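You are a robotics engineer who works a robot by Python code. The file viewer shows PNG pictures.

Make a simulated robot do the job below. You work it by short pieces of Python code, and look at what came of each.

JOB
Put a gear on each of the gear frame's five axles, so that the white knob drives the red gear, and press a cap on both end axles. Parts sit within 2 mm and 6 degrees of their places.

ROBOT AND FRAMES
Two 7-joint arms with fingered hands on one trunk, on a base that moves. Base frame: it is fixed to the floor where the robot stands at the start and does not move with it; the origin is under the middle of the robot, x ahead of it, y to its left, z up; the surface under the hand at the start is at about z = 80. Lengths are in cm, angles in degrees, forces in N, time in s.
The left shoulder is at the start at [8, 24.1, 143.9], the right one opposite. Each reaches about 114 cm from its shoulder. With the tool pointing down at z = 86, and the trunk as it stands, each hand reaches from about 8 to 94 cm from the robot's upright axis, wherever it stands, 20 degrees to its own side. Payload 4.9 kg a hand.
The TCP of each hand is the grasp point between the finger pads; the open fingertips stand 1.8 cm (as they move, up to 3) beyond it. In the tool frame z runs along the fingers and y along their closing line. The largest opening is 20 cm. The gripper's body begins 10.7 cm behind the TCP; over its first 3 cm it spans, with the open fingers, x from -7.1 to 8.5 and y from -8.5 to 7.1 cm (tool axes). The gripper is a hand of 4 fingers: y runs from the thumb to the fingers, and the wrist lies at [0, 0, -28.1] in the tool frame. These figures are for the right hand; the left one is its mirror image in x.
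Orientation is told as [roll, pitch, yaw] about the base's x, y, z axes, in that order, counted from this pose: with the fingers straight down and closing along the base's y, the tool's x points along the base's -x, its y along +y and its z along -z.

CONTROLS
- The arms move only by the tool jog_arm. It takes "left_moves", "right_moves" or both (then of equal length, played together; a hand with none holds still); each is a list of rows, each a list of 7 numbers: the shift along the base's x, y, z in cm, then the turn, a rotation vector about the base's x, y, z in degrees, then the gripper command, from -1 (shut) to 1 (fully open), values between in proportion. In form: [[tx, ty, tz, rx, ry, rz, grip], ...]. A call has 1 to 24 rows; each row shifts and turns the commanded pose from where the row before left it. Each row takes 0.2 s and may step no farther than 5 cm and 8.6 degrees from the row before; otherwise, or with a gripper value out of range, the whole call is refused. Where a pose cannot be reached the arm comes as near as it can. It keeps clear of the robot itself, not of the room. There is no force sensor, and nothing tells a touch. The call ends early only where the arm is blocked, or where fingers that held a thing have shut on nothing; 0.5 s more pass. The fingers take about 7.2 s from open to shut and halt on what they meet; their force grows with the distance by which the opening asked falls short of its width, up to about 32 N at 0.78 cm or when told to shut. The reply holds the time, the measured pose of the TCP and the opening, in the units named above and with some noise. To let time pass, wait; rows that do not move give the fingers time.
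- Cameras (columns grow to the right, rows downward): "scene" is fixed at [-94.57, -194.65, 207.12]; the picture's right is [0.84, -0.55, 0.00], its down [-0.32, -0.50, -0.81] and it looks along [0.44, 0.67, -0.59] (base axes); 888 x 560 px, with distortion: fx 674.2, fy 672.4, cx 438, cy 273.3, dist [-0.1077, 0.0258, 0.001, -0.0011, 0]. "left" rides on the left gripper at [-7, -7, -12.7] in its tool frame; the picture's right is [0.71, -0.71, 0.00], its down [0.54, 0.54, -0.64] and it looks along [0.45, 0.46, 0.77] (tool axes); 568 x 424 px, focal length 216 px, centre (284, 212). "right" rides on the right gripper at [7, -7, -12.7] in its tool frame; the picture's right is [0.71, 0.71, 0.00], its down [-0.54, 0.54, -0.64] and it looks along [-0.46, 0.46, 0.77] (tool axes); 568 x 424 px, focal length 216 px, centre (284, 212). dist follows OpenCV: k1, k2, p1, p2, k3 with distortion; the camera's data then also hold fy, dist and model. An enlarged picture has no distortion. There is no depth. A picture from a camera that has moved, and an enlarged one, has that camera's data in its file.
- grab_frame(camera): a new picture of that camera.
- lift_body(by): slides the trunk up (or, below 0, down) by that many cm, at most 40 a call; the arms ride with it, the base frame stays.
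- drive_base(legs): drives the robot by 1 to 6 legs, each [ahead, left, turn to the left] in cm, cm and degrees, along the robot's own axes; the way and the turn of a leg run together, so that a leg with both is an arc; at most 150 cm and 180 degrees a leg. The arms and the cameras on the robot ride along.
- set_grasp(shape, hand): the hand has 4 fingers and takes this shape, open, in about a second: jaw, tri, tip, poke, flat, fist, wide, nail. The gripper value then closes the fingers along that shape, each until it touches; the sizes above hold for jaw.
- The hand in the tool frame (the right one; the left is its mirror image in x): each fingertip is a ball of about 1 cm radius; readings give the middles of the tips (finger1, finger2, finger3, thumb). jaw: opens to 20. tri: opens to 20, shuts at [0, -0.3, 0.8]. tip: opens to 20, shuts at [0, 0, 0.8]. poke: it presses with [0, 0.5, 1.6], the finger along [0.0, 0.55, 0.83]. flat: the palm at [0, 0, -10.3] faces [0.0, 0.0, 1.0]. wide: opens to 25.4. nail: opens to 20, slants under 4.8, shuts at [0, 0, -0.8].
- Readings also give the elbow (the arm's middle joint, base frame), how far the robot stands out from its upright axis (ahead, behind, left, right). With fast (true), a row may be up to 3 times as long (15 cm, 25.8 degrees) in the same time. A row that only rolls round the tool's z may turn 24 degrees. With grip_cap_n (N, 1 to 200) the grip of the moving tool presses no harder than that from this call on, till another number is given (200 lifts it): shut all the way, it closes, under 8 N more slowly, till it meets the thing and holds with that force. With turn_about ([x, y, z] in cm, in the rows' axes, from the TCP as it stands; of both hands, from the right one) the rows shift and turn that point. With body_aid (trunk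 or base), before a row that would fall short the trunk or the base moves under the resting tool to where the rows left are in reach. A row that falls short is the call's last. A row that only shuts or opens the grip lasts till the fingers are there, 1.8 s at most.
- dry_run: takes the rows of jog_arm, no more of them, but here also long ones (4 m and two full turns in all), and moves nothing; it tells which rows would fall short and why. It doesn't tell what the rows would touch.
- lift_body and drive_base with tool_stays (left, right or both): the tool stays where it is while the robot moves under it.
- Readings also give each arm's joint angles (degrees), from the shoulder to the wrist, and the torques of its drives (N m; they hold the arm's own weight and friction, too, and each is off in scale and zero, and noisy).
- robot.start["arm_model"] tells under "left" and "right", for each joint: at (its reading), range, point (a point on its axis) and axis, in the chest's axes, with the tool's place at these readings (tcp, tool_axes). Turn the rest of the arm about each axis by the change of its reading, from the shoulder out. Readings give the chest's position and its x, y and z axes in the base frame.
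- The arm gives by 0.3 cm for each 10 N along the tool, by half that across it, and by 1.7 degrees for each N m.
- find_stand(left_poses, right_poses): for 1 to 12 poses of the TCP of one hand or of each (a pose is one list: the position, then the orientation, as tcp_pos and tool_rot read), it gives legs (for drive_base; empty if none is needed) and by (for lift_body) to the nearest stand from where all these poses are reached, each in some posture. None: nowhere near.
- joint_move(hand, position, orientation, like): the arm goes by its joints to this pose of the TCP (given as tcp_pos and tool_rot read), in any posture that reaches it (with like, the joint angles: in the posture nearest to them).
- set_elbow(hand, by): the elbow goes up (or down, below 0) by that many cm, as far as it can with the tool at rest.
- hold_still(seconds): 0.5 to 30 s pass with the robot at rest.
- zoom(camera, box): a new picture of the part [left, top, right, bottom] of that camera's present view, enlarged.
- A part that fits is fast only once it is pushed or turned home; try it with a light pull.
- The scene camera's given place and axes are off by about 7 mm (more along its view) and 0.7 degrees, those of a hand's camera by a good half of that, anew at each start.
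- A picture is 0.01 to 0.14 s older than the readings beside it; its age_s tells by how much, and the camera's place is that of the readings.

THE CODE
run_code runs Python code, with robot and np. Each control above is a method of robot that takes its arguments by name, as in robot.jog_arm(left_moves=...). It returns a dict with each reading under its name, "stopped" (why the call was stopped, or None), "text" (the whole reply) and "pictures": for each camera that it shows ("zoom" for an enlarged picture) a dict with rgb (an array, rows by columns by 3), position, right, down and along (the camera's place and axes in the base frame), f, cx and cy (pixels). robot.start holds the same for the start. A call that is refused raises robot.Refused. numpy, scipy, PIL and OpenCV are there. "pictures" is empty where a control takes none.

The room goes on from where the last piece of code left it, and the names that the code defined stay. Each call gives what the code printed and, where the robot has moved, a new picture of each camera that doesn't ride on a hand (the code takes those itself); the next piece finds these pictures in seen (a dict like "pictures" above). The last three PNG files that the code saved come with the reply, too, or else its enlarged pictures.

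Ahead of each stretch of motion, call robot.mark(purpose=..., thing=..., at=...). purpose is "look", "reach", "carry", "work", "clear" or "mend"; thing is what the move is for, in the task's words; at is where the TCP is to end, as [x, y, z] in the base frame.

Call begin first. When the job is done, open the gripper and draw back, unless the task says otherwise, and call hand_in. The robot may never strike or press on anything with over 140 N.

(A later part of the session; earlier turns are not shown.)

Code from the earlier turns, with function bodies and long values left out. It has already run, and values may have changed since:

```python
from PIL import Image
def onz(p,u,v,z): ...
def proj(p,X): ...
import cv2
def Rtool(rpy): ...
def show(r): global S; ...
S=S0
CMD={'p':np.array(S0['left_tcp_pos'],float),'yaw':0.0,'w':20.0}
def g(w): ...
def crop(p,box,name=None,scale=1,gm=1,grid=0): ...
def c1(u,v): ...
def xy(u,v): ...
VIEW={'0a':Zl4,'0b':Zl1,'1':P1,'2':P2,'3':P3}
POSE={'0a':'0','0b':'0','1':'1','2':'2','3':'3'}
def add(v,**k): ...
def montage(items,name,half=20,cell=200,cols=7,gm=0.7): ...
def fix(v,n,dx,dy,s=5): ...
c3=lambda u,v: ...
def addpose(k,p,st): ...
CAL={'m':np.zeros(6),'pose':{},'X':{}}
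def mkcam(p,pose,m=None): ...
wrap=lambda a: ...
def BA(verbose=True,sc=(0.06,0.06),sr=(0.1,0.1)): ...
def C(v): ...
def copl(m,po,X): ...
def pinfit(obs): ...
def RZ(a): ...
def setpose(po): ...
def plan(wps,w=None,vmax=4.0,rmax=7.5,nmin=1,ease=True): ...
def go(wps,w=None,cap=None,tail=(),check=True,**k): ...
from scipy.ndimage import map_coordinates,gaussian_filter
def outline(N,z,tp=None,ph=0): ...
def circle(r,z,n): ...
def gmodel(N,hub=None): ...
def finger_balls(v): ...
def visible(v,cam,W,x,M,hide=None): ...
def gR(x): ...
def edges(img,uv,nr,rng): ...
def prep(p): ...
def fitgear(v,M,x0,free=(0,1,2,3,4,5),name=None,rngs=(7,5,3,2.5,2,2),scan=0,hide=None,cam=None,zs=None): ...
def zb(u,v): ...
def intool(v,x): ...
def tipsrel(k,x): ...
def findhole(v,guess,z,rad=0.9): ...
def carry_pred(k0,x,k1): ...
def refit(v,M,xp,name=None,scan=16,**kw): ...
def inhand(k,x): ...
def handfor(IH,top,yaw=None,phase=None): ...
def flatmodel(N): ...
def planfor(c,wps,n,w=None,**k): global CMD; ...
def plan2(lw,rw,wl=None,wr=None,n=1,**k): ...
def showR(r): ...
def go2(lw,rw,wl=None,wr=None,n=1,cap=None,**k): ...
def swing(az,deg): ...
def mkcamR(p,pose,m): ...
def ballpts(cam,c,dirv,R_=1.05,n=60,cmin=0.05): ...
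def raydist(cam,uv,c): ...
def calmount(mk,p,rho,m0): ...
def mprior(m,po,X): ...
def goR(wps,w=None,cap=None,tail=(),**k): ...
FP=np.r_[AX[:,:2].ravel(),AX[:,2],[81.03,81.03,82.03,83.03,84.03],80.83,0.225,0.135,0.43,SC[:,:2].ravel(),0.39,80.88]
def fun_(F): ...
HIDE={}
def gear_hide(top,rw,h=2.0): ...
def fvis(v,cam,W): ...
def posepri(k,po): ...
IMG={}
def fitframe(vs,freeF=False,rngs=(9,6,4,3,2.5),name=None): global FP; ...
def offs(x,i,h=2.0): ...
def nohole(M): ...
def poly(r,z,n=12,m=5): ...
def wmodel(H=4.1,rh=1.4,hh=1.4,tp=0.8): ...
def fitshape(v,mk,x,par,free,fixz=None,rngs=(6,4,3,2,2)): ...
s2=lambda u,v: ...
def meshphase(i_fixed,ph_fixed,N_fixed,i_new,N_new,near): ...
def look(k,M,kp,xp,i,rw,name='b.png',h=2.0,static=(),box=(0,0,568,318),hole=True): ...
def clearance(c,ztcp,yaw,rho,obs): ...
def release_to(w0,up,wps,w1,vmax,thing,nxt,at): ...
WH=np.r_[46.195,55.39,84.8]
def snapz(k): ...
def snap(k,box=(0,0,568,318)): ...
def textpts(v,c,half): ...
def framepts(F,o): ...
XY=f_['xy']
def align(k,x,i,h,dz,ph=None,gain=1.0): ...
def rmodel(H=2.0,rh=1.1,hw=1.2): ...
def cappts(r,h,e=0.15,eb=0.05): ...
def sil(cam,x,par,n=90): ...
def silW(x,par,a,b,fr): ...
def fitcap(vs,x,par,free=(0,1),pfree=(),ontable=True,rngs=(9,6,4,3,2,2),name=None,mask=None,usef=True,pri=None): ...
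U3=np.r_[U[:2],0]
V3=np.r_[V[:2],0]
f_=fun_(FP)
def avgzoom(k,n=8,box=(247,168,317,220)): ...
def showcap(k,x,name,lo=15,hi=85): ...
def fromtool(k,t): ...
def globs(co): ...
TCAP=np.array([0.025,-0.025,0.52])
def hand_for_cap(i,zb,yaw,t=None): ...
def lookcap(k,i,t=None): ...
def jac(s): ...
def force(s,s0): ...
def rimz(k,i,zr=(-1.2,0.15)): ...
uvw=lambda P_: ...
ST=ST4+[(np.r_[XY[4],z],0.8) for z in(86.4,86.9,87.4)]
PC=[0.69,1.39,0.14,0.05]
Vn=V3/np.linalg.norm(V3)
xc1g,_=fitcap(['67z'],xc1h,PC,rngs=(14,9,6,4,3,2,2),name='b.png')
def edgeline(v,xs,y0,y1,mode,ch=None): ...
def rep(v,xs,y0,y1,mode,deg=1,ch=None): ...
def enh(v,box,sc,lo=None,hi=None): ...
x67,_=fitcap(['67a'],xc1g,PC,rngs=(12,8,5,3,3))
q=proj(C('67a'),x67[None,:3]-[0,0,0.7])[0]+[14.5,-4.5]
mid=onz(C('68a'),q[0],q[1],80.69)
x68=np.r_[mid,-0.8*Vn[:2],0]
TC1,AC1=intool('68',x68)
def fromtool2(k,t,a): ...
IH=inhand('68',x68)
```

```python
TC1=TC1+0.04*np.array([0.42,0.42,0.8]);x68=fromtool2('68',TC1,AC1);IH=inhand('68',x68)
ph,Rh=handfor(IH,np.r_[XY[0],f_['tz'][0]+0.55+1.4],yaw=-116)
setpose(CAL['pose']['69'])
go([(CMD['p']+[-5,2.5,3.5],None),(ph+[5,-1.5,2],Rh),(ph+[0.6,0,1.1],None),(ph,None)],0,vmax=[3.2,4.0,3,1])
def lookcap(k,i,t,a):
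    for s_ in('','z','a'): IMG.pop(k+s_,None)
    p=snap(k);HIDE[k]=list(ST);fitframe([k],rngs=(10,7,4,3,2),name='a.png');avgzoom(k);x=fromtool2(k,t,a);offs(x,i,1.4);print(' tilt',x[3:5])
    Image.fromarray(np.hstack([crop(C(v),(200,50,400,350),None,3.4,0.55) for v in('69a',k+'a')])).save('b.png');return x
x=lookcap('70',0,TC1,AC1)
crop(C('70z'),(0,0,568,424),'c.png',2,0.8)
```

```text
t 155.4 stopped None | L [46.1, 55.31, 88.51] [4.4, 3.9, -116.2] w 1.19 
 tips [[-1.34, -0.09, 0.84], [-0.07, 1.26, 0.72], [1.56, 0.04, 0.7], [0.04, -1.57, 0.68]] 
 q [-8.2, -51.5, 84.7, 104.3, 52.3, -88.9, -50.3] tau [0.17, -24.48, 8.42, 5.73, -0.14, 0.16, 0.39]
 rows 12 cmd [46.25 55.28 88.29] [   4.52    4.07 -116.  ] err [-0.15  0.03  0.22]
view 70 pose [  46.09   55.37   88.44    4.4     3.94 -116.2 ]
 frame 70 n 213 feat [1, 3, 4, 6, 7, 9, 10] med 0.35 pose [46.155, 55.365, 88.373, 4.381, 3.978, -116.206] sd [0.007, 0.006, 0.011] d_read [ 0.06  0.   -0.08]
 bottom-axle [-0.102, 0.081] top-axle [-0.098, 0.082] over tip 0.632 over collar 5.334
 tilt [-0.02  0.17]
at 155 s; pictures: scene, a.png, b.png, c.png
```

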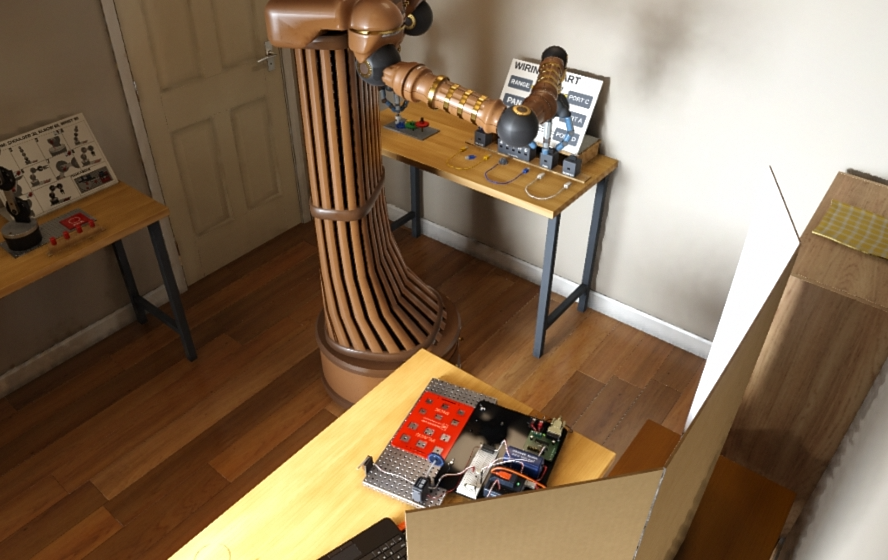

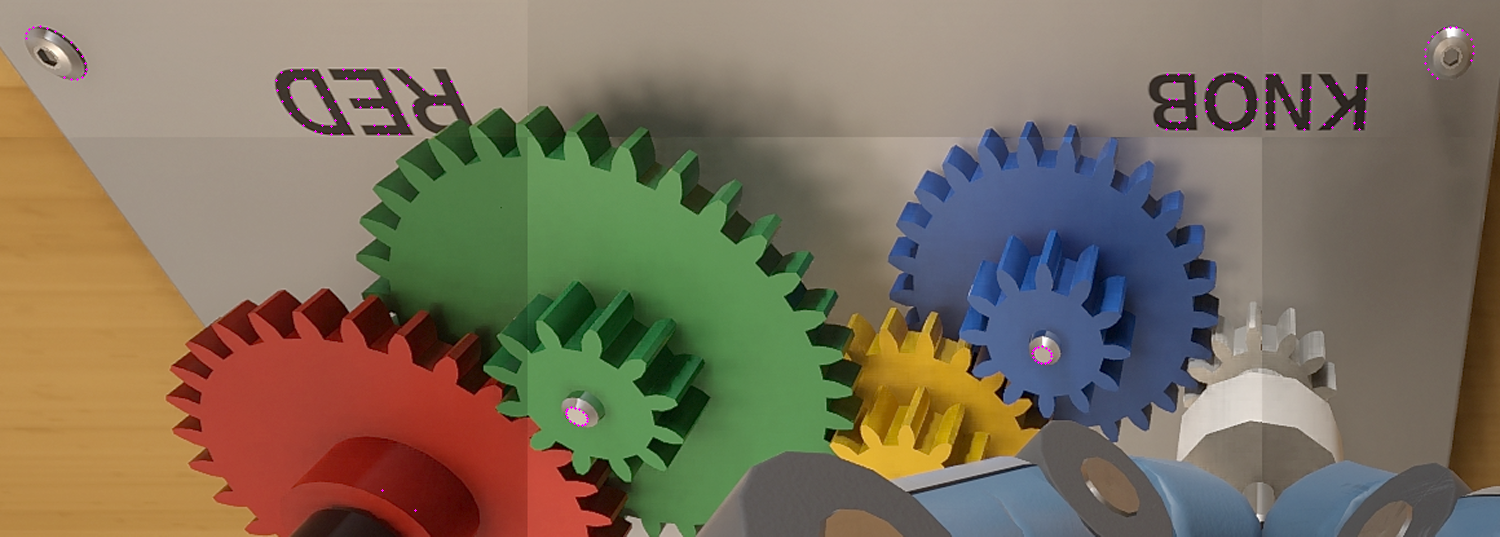

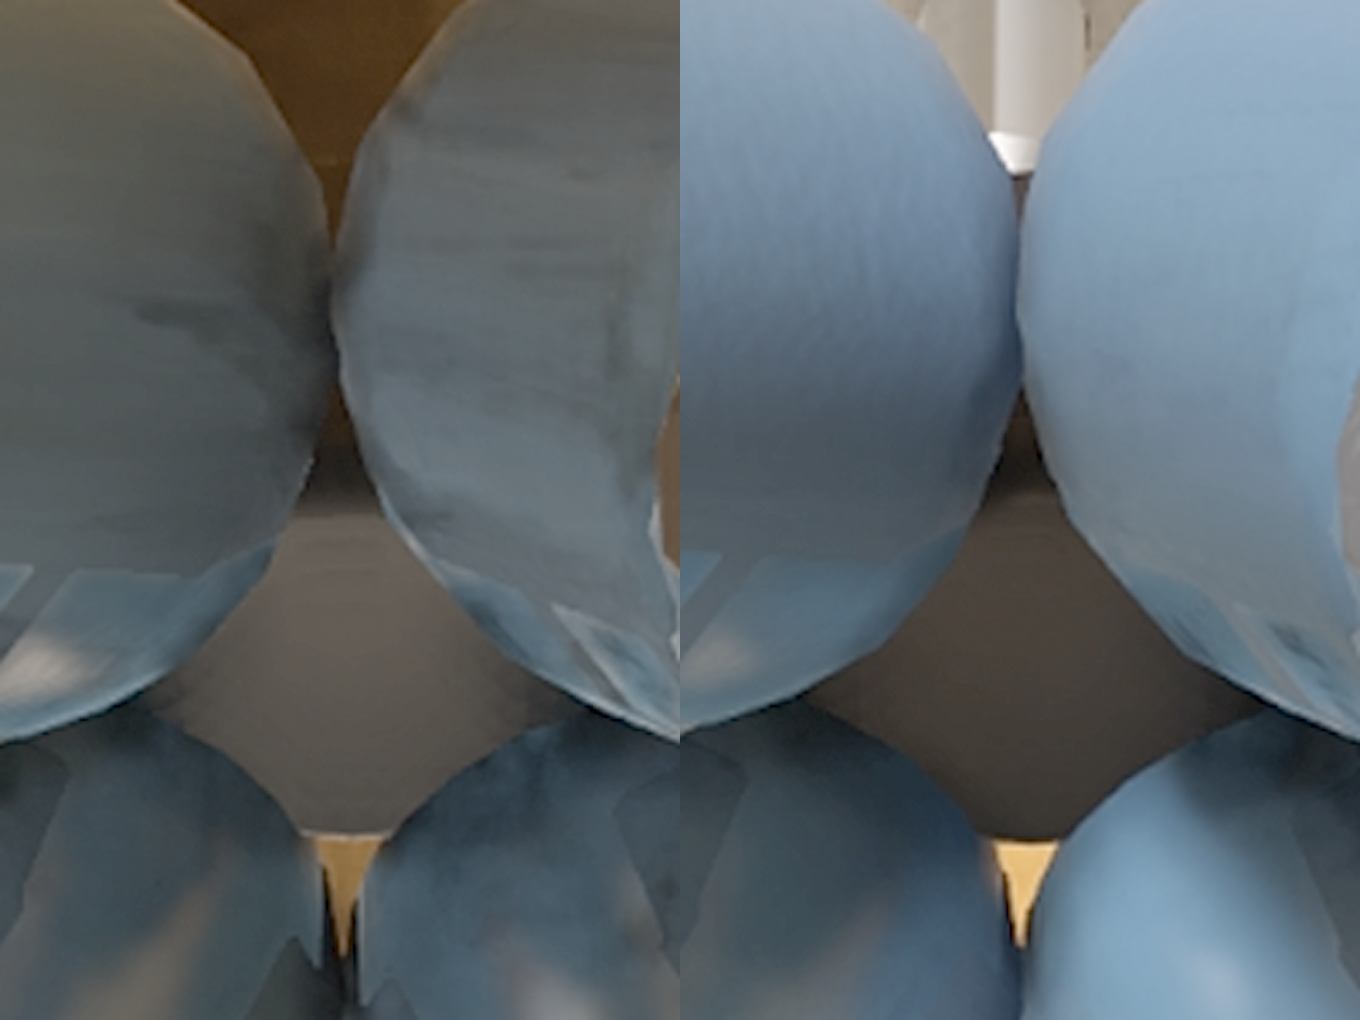

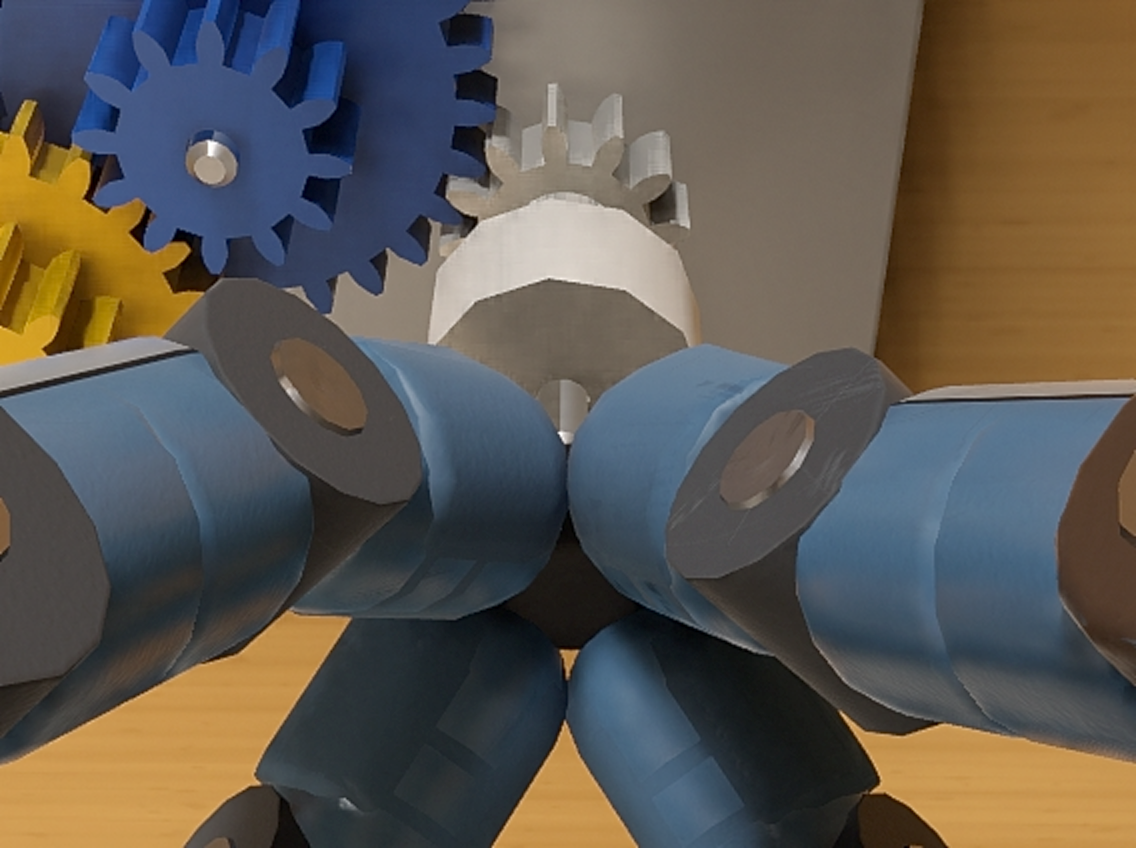

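```python
rad=np.array([1,1,0])/2**.5
TC1=TC1+0.02*rad;AC1=AC1-0.018*rad;AC1/=np.linalg.norm(AC1)
x=fromtool2('70',TC1,AC1);offs(x,0,1.4)
pp,RR=align('70',x,0,1.4,-0.47,gain=0.0)
go([(pp,RR)],0,nmin=2)
x=lookcap('71',0,TC1,AC1)
```

```text
bottom-axle [-0.059, 0.096] top-axle [-0.079, 0.088] over tip 0.634 over collar 5.336
t 156.1 stopped None | L [46.16, 55.34, 88.0] [4.3, 3.9, -116.2] w 1.19 
 tips [[-1.34, -0.09, 0.84], [-0.07, 1.26, 0.72], [1.56, 0.04, 0.7], [0.04, -1.57, 0.68]] 
 q [-8.3, -51.2, 84.4, 103.8, 52.0, -88.5, -50.5] tau [-0.36, -24.02, 8.74, 6.25, -0.03, 0.28, 0.29]
 rows 2 cmd [46.21 55.27 87.9 ] [   4.38    3.98 -116.21] err [-0.05  0.07  0.1 ]
view 71 pose [  46.15   55.26   87.97    4.36    3.89 -116.19]
 frame 71 n 213 feat [1, 3, 4, 6, 7, 9, 10] med 0.36 pose [46.187, 55.333, 87.876, 4.329, 3.941, -116.179] sd [0.009, 0.006, 0.012] d_read [ 0.04  0.06 -0.1 ]
 bottom-axle [-0.029, 0.063] top-axle [-0.047, 0.055] over tip 0.137 over collar 4.839
 tilt [ 0.3  -0.74]
at 156 s; pictures: scene, a.png, b.png
```

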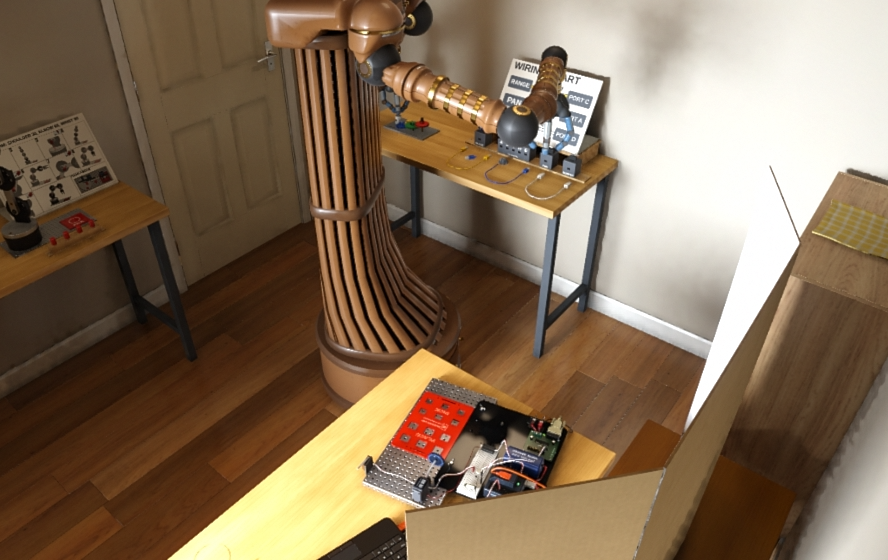

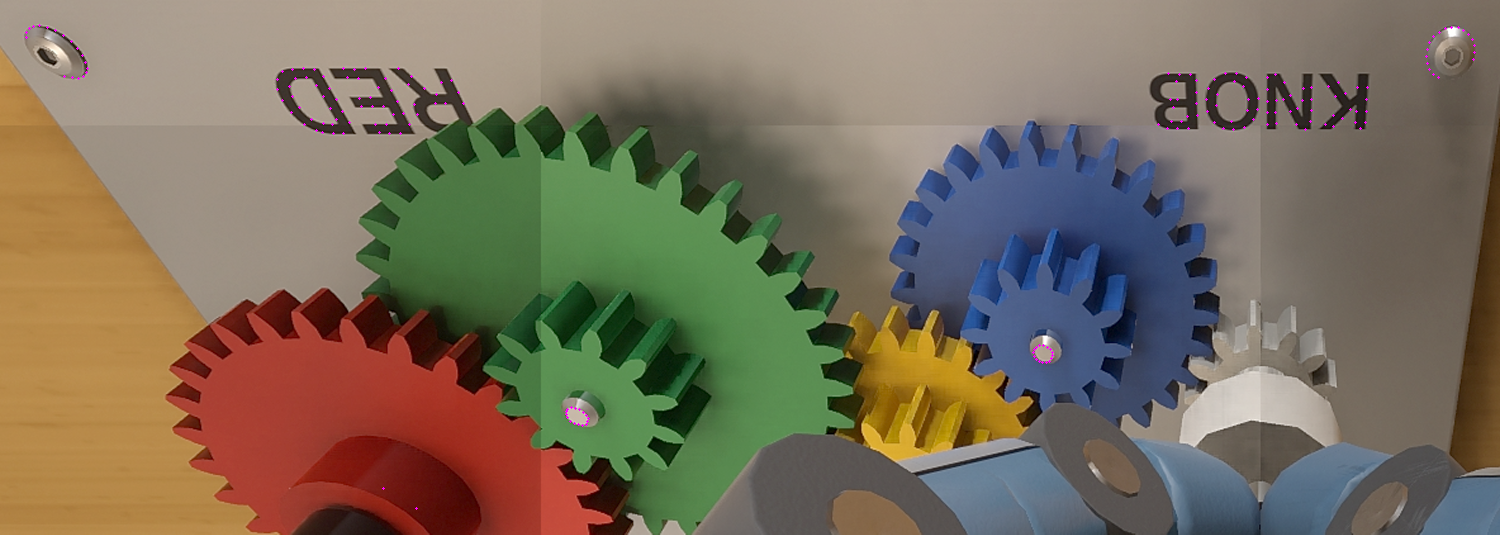

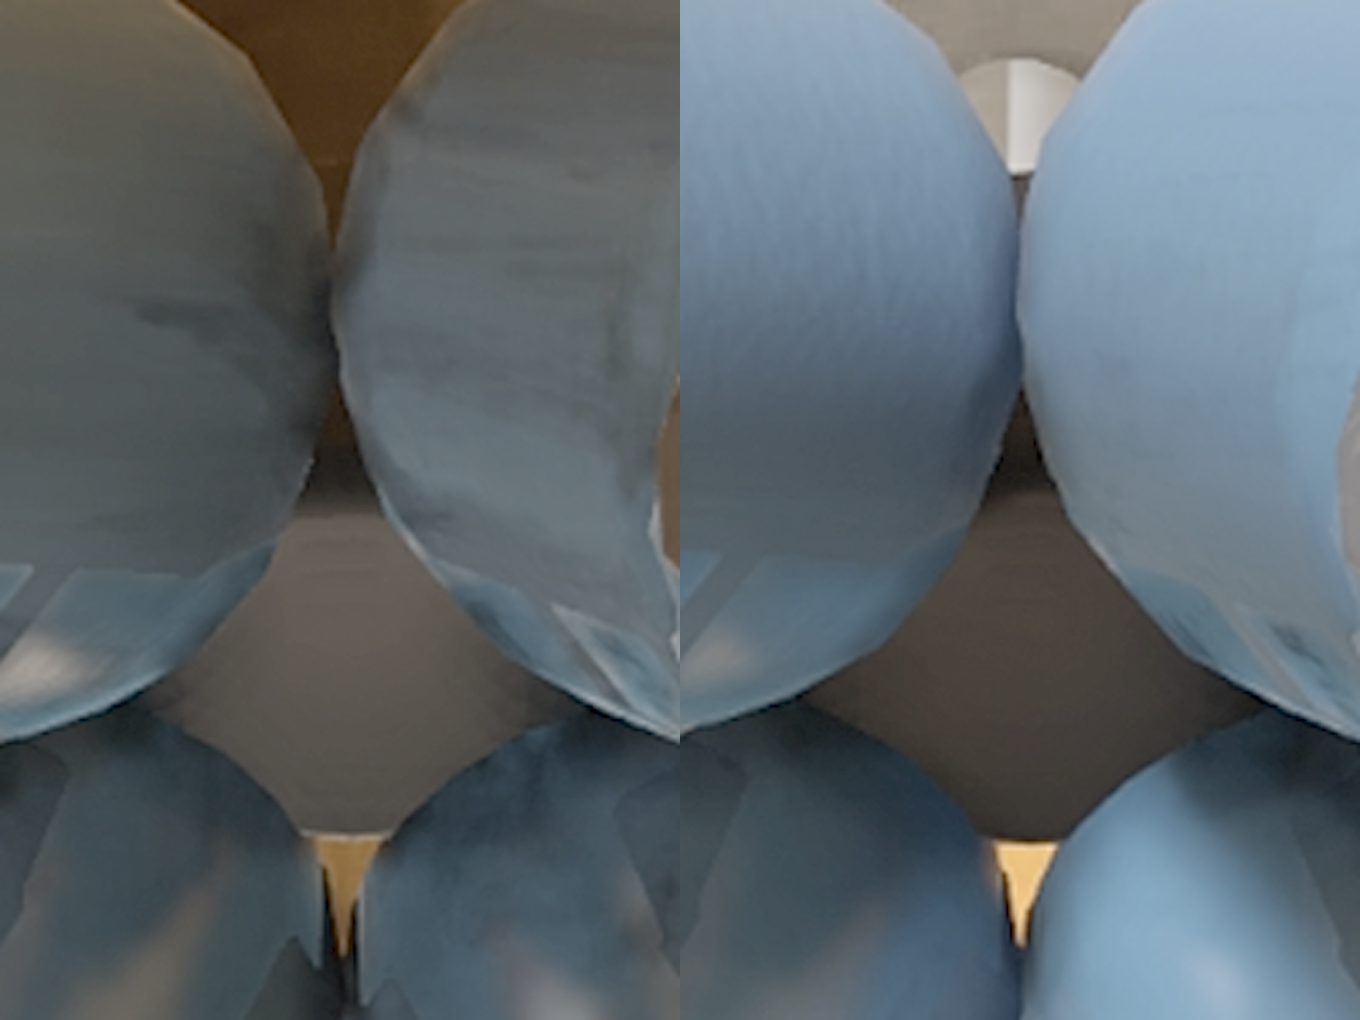

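```python
S71=dict(S)
r=robot.jog_arm(left_moves=[[0.025,-0.04,-0.06,0,0,0,-1],[0,0,-0.18,0,0,0,-1],[0,0,-0.18,0,0,0,-1]]);show(r);print('F',force(S,S71))
x=lookcap('72',0,TC1,AC1)
```

```text
t 157.0 stopped None | L [46.19, 55.25, 87.51] [4.3, 3.9, -116.3] w 1.19 
 tips [[-1.23, -0.1, 0.67], [-0.07, 1.26, 0.72], [1.46, -0.1, 0.71], [0.04, -1.57, 0.68]] 
 q [-8.2, -51.0, 84.1, 103.6, 51.8, -88.1, -50.6] tau [0.36, -23.92, 8.16, 5.66, -0.16, 0.14, 0.35]
F [ 0.62 -0.19  1.54]
view 72 pose [  46.17   55.19   87.5     4.42    3.93 -116.23]
 frame 72 n 213 feat [1, 3, 4, 6, 7, 9, 10] med 0.34 pose [46.17, 55.284, 87.473, 4.364, 3.942, -116.198] sd [0.011, 0.005, 0.011] d_read [-0.    0.08 -0.03]
 bottom-axle [-0.045, 0.013] top-axle [-0.064, 0.006] over tip -0.266 over collar 4.436
 tilt [ 0.29 -0.78]
at 157 s; pictures: scene, a.png, b.png
```

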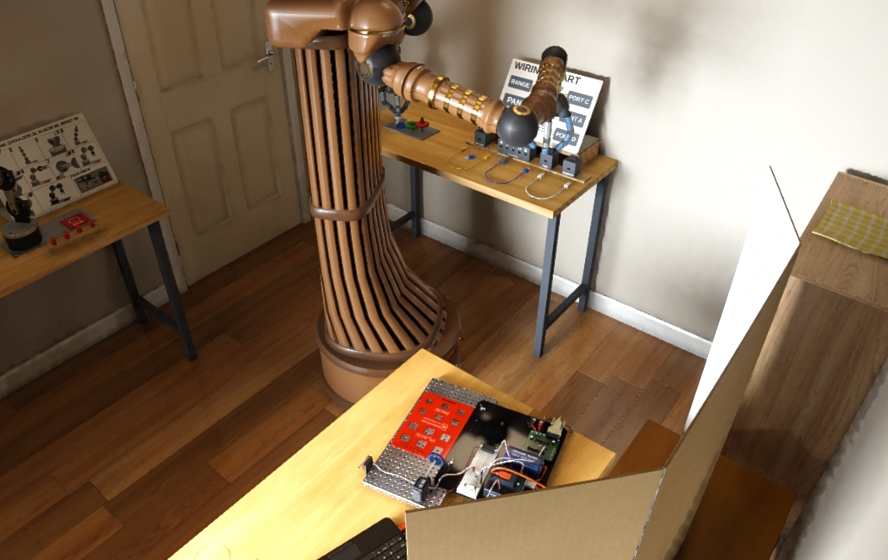

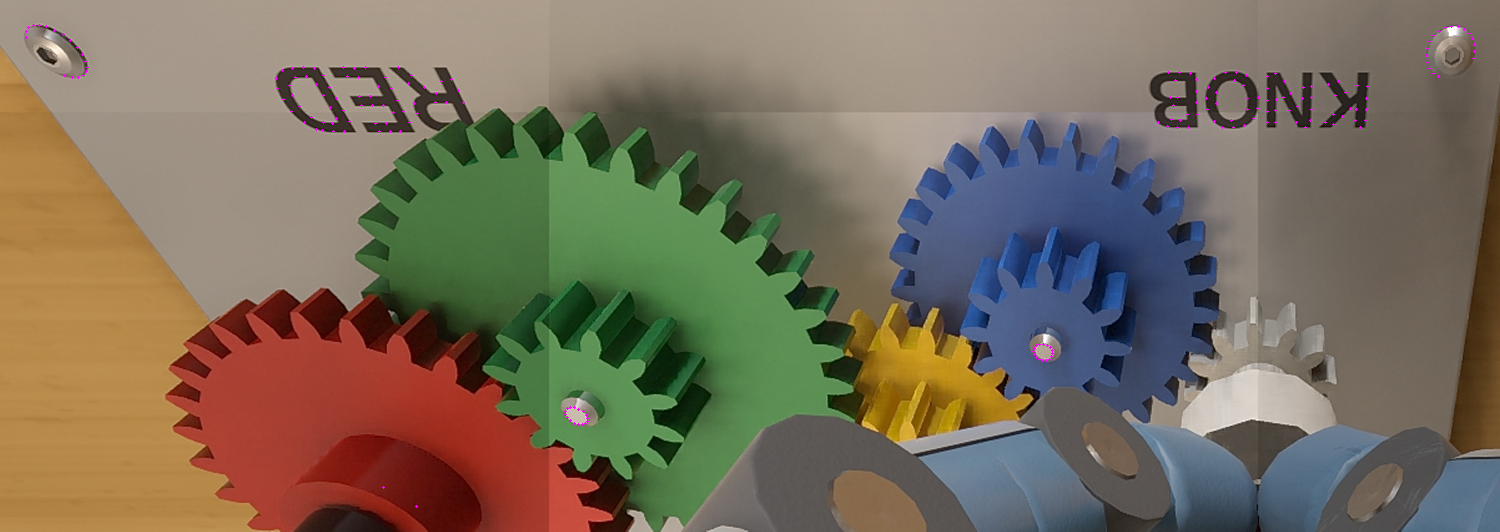

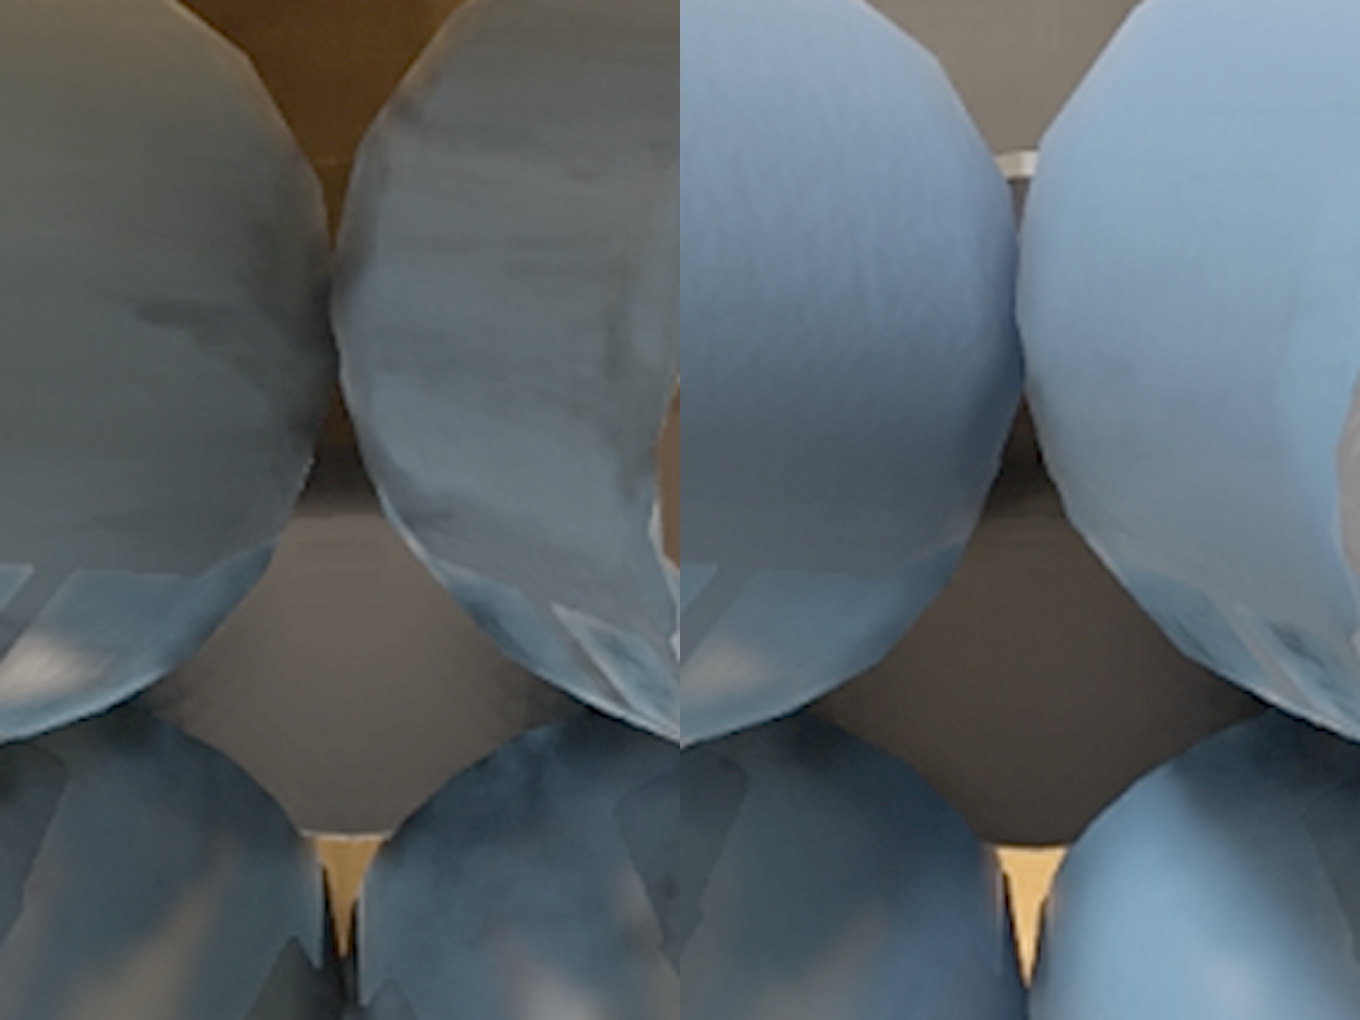

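```python
robot.mark(purpose='work',thing='cap',at=[46.2,55.28,86.7])
r=robot.jog_arm(left_moves=[[0.03,0,-0.15,-0.1,0.3,0,-1],[0.02,0,-0.2,-0.1,0.3,0,-1],[0,0,-0.2,0,0,0,-1],[0,0,-0.2,0,0,0,-1],[0,0,-0.25,0,0,0,-1],[0,0,-0.25,0,0,0,-1],[0,0,-0.2,0,0,0,-1]],grip_cap_n=14);show(r);print('F',force(S,S71))
x=lookcap('73',0,TC1,AC1)
def rimz2(k,i,zr=(-1.15,0.1)):
    v=k+'a';cam=C(v);im=VIEW[v]['rgbf'].mean(2);e_=np.r_[XY[i],0]-cam['position'];e_[2]=0;e_/=np.linalg.norm(e_);n_=np.array([-e_[1],e_[0],0])
    zz=np.arange(*zr,0.01);I_=[]
    for z in zz:
        q=proj(cam,np.array([np.r_[XY[i],f_['tz'][i]+z+1.4]+0.605*(np.cos(a)*e_+np.sin(a)*n_) for a in(-0.06,-0.03,0,0.03,0.06)]));I_.append(map_coordinates(im,[q[:,1]-.5,q[:,0]-.5],order=1).mean())
    d=np.gradient(I_);print(' rim edge',k,zz[np.argmax(d)].round(2),d.max().round(1))
rimz2('72',0);rimz2('73',0)
```

```text
t 158.5 stopped None | L [46.22, 55.36, 86.74] [4.2, 3.6, -116.2] w 1.24 
 tips [[-1.23, -0.1, 0.67], [-0.08, 1.3, 0.72], [1.42, 0.03, 0.75], [-0.04, -1.4, 0.71]] 
 q [-8.7, -50.7, 83.7, 102.4, 51.5, -87.5, -50.8] tau [-2.03, -18.79, 3.44, 3.18, 0.38, 0.15, 0.3]
F [-1.91  1.25 13.67]
view 73 pose [  46.2    55.29   86.77    4.26    3.6  -116.15]
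 frame 73 n 210 feat [0, 1, 3, 4, 6, 7, 8, 9, 10] med 0.31 pose [46.239, 55.271, 86.663, 4.27, 3.62, -116.168] sd [0.007, 0.005, 0.01] d_read [ 0.04 -0.03 -0.1 ]
 bottom-axle [0.016, -0.008] top-axle [0.002, -0.009] over tip -1.076 over collar 3.626
 tilt [ 0.04 -0.55]
 rim edge 72 -0.31 39.1
 rim edge 73 -0.07 6.5
at 159 s; pictures: scene, a.png, b.png
```

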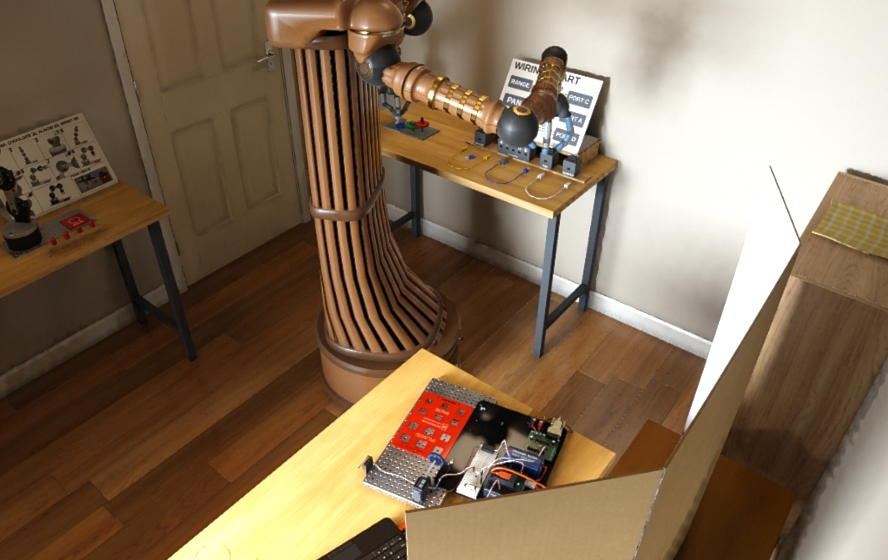

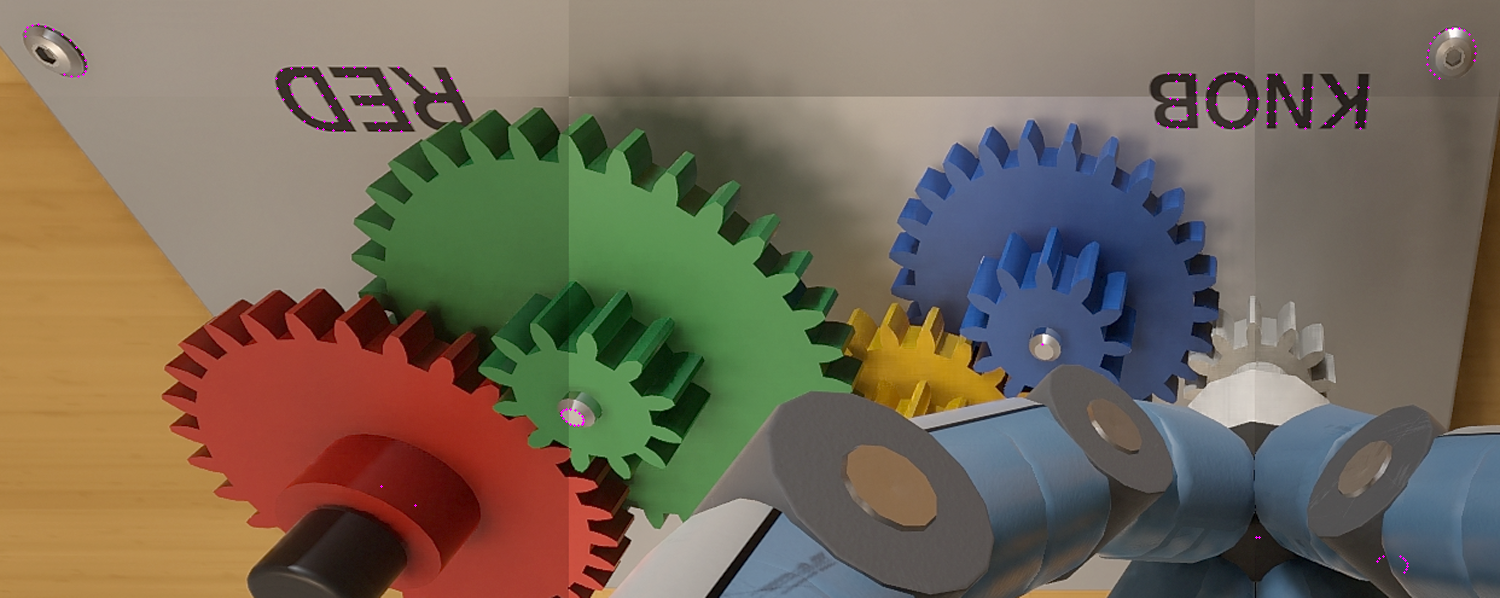

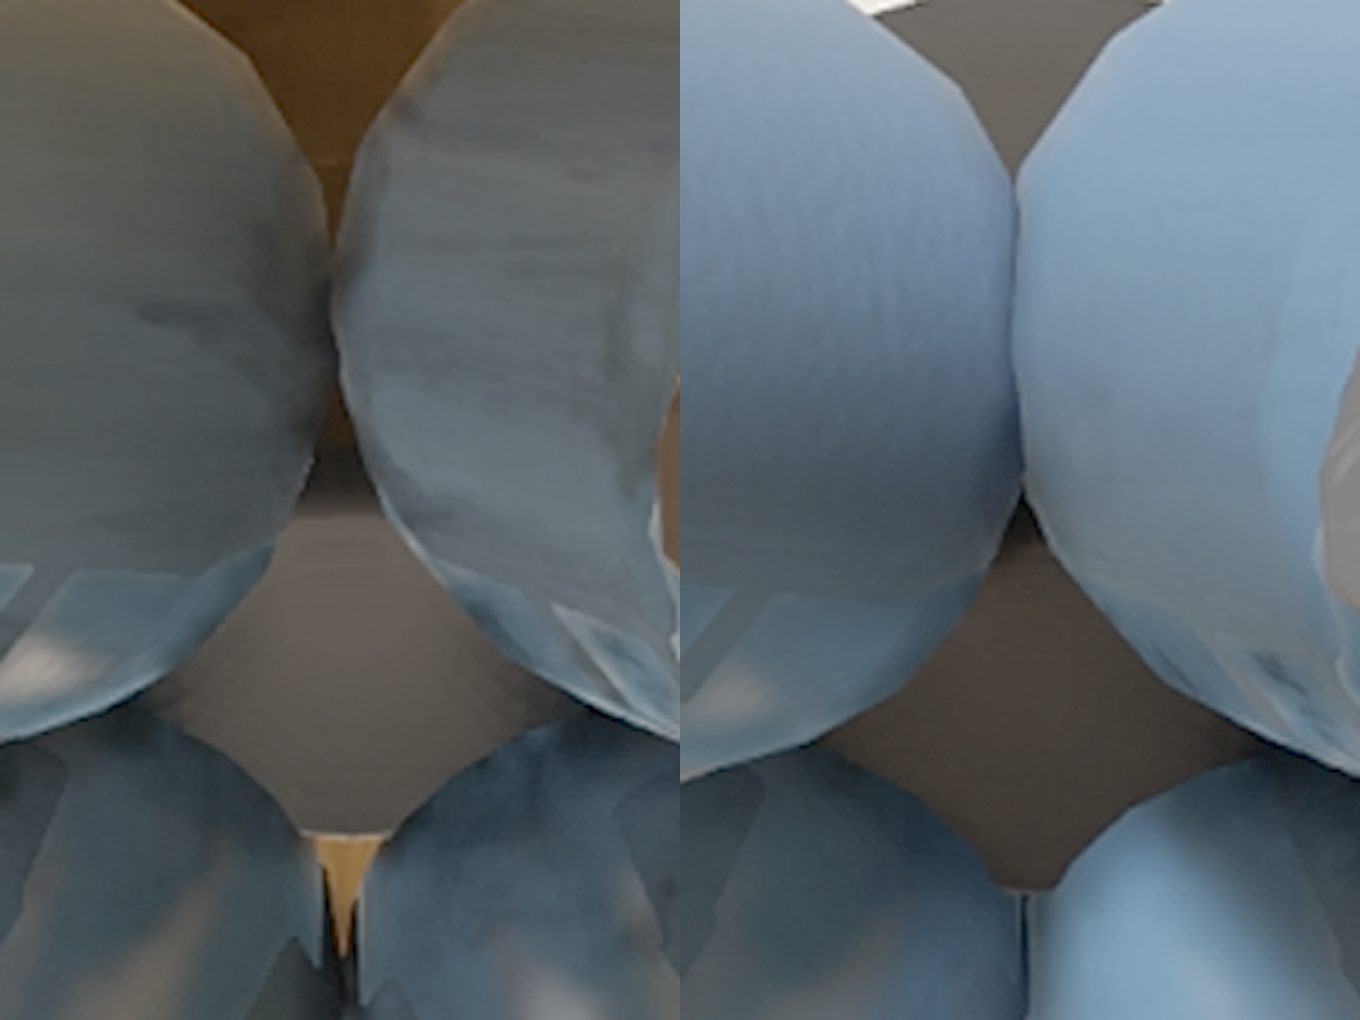

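```python
r=robot.jog_arm(left_moves=[[0,0,0.35,0,0,0,-1],[0,0,0.43,0,0,0,-1],[0,0,0.21,0,0,0,-1],[0,0,0.13,0,0,0,-1]],grip_cap_n=7);show(r);print('F',force(S,S71))
x=lookcap('74',0,TC1,AC1);rimz2('73',0,(-1.15,-0.5));rimz2('74',0,(-1.15,-0.4))
```

```text
t 159.8 stopped None | L [46.4, 55.26, 86.98] [4.0, 3.3, -116.2] w 1.1 
 tips [[-1.23, -0.07, 0.71], [0.02, 1.31, 0.81], [1.5, -0.11, 0.61], [0.0, -1.52, 0.77]] 
 q [-8.8, -51.0, 83.9, 102.9, 51.7, -88.2, -50.4] tau [-1.53, -23.73, 8.75, 7.27, 0.73, 0.6, 0.32]
F [-1.57  1.57 -1.56]
view 74 pose [  46.36   55.19   86.96    4.05    3.44 -116.17]
 frame 74 n 218 feat [0, 1, 3, 4, 6, 7, 8, 9, 10] med 0.35 pose [46.278, 55.26, 86.926, 4.005, 3.439, -116.166] sd [0.01, 0.006, 0.012] d_read [-0.09  0.05 -0.04]
 bottom-axle [0.044, -0.021] top-axle [0.038, -0.021] over tip -0.813 over collar 3.889
 tilt [-0.01 -0.23]
 rim edge 73 -0.91 4.8
 rim edge 74 -0.87 40.2
at 160 s; pictures: scene, a.png, b.png
```

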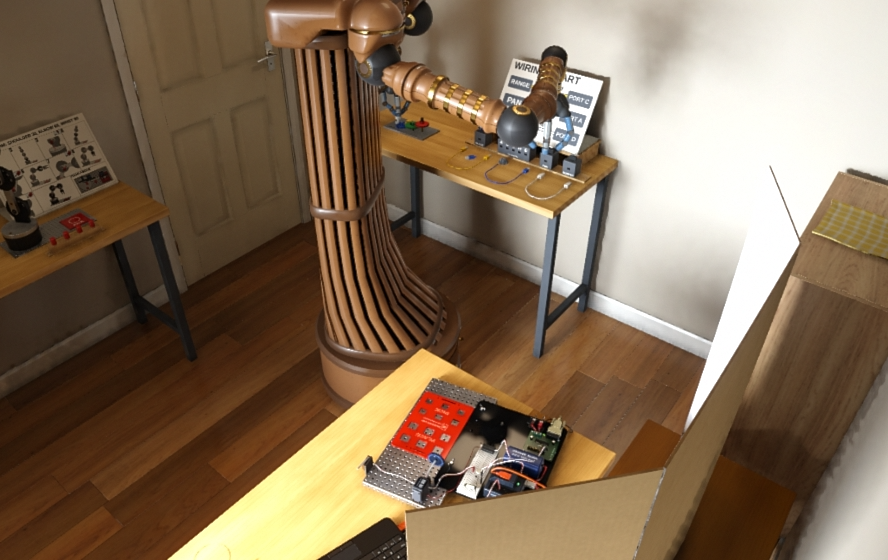

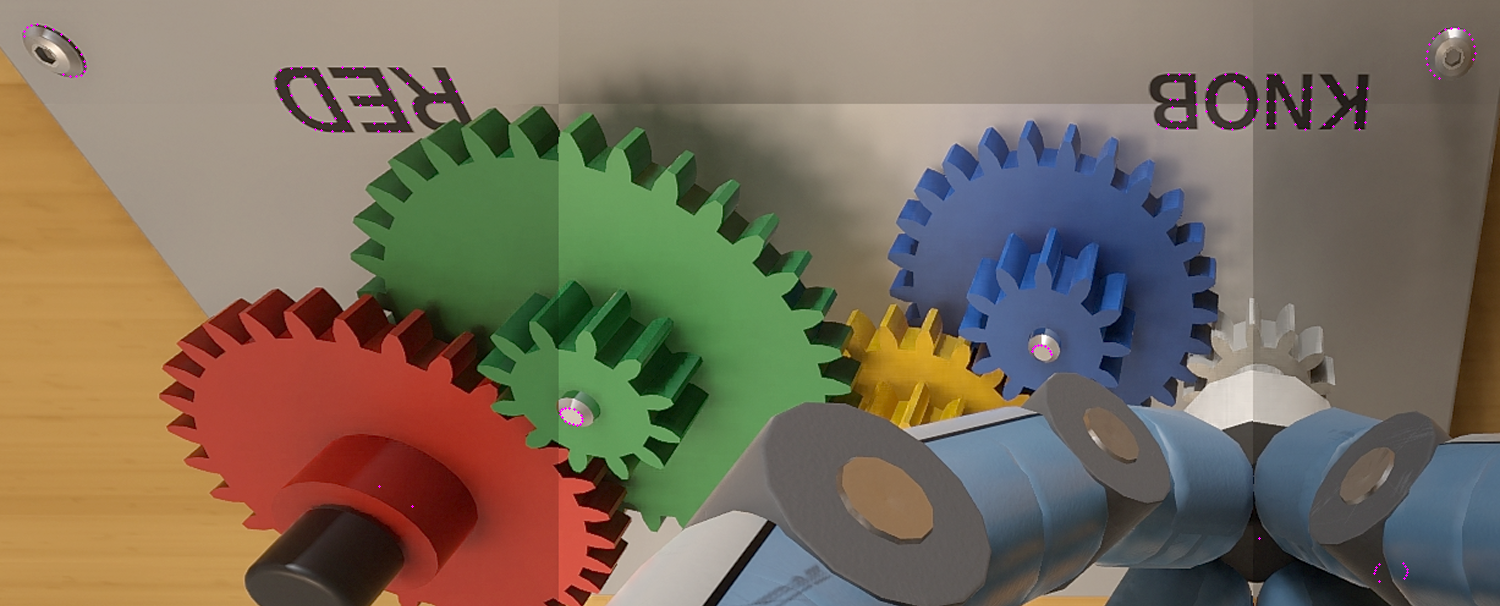

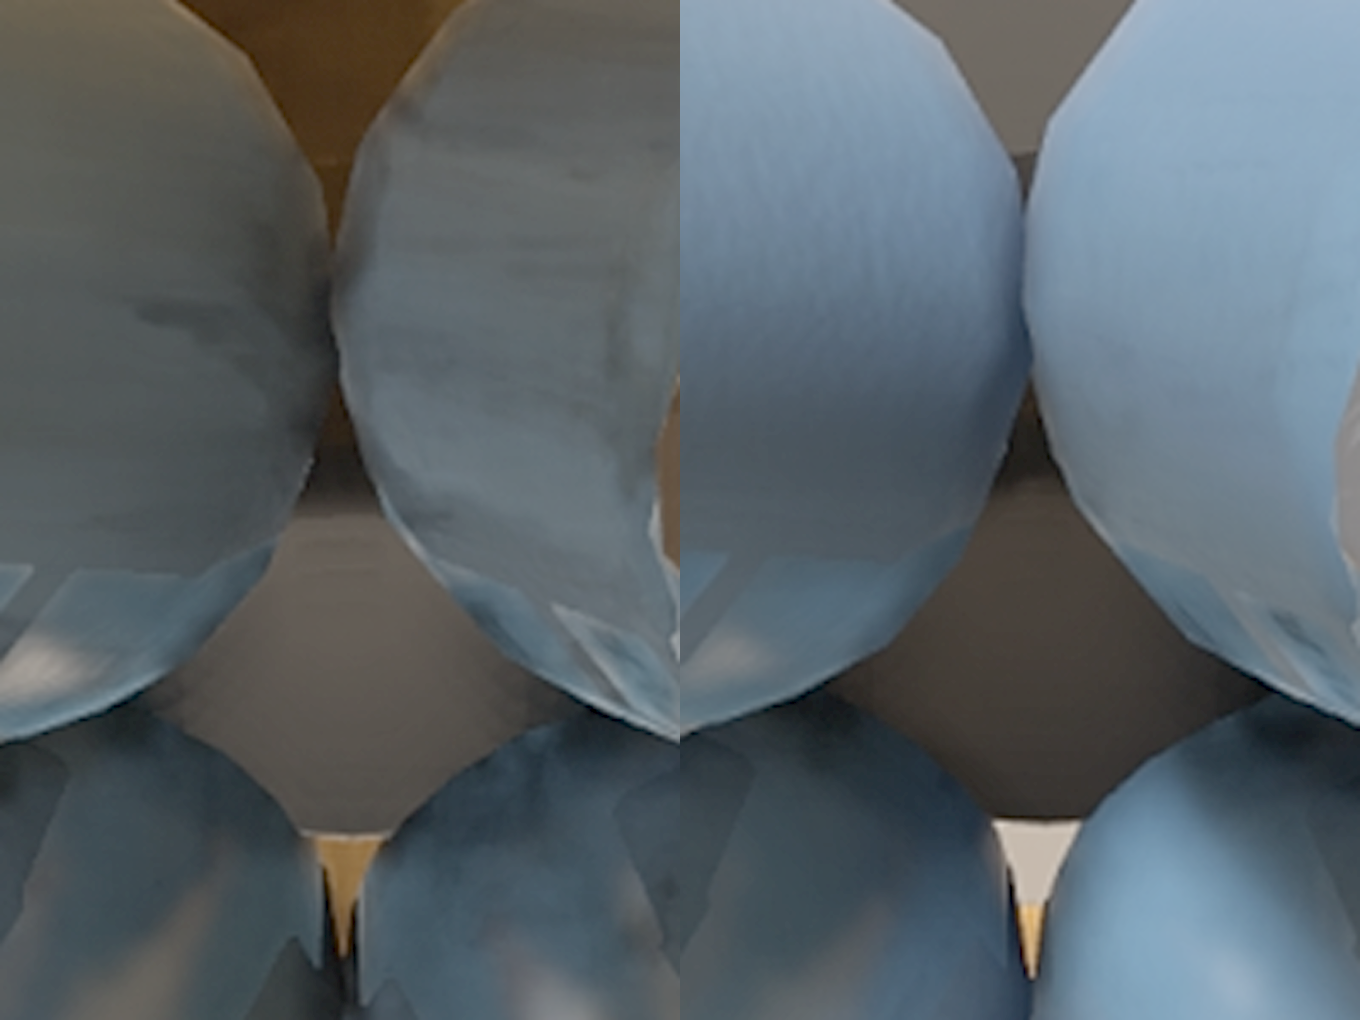

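```python
r=robot.jog_arm(left_moves=[[-0.02,0.01,0.1,0,0,0,-1],[-0.02,0.01,0.1,0,0,0,-1]]);show(r);print('F',force(S,S71))
x=lookcap('75',0,TC1,AC1);rimz2('75',0,(-1.15,-0.4))
```

```text
t 161.3 stopped None | L [46.26, 55.28, 87.22] [4.1, 3.3, -116.2] w 1.07 
 tips [[-1.41, -0.07, 0.82], [0.0, 1.32, 0.76], [1.51, 0.0, 0.8], [0.0, -1.52, 0.77]] 
 q [-8.8, -51.2, 84.0, 103.0, 51.9, -88.3, -50.4] tau [-0.07, -23.82, 8.45, 5.46, 0.1, 0.18, 0.34]
F [0.38 0.02 1.3 ]
view 75 pose [  46.27   55.26   87.21    4.15    3.44 -116.18]
 frame 75 n 208 feat [0, 1, 3, 4, 6, 7, 8, 9, 10] med 0.34 pose [46.258, 55.242, 87.203, 4.079, 3.478, -116.209] sd [0.01, 0.006, 0.011] d_read [-0.01 -0.02 -0.01]
 bottom-axle [0.027, -0.039] top-axle [0.019, -0.039] over tip -0.536 over collar 4.166
 tilt [-0.   -0.32]
 rim edge 75 -0.56 32.8
at 161 s; pictures: scene, a.png, b.png
```

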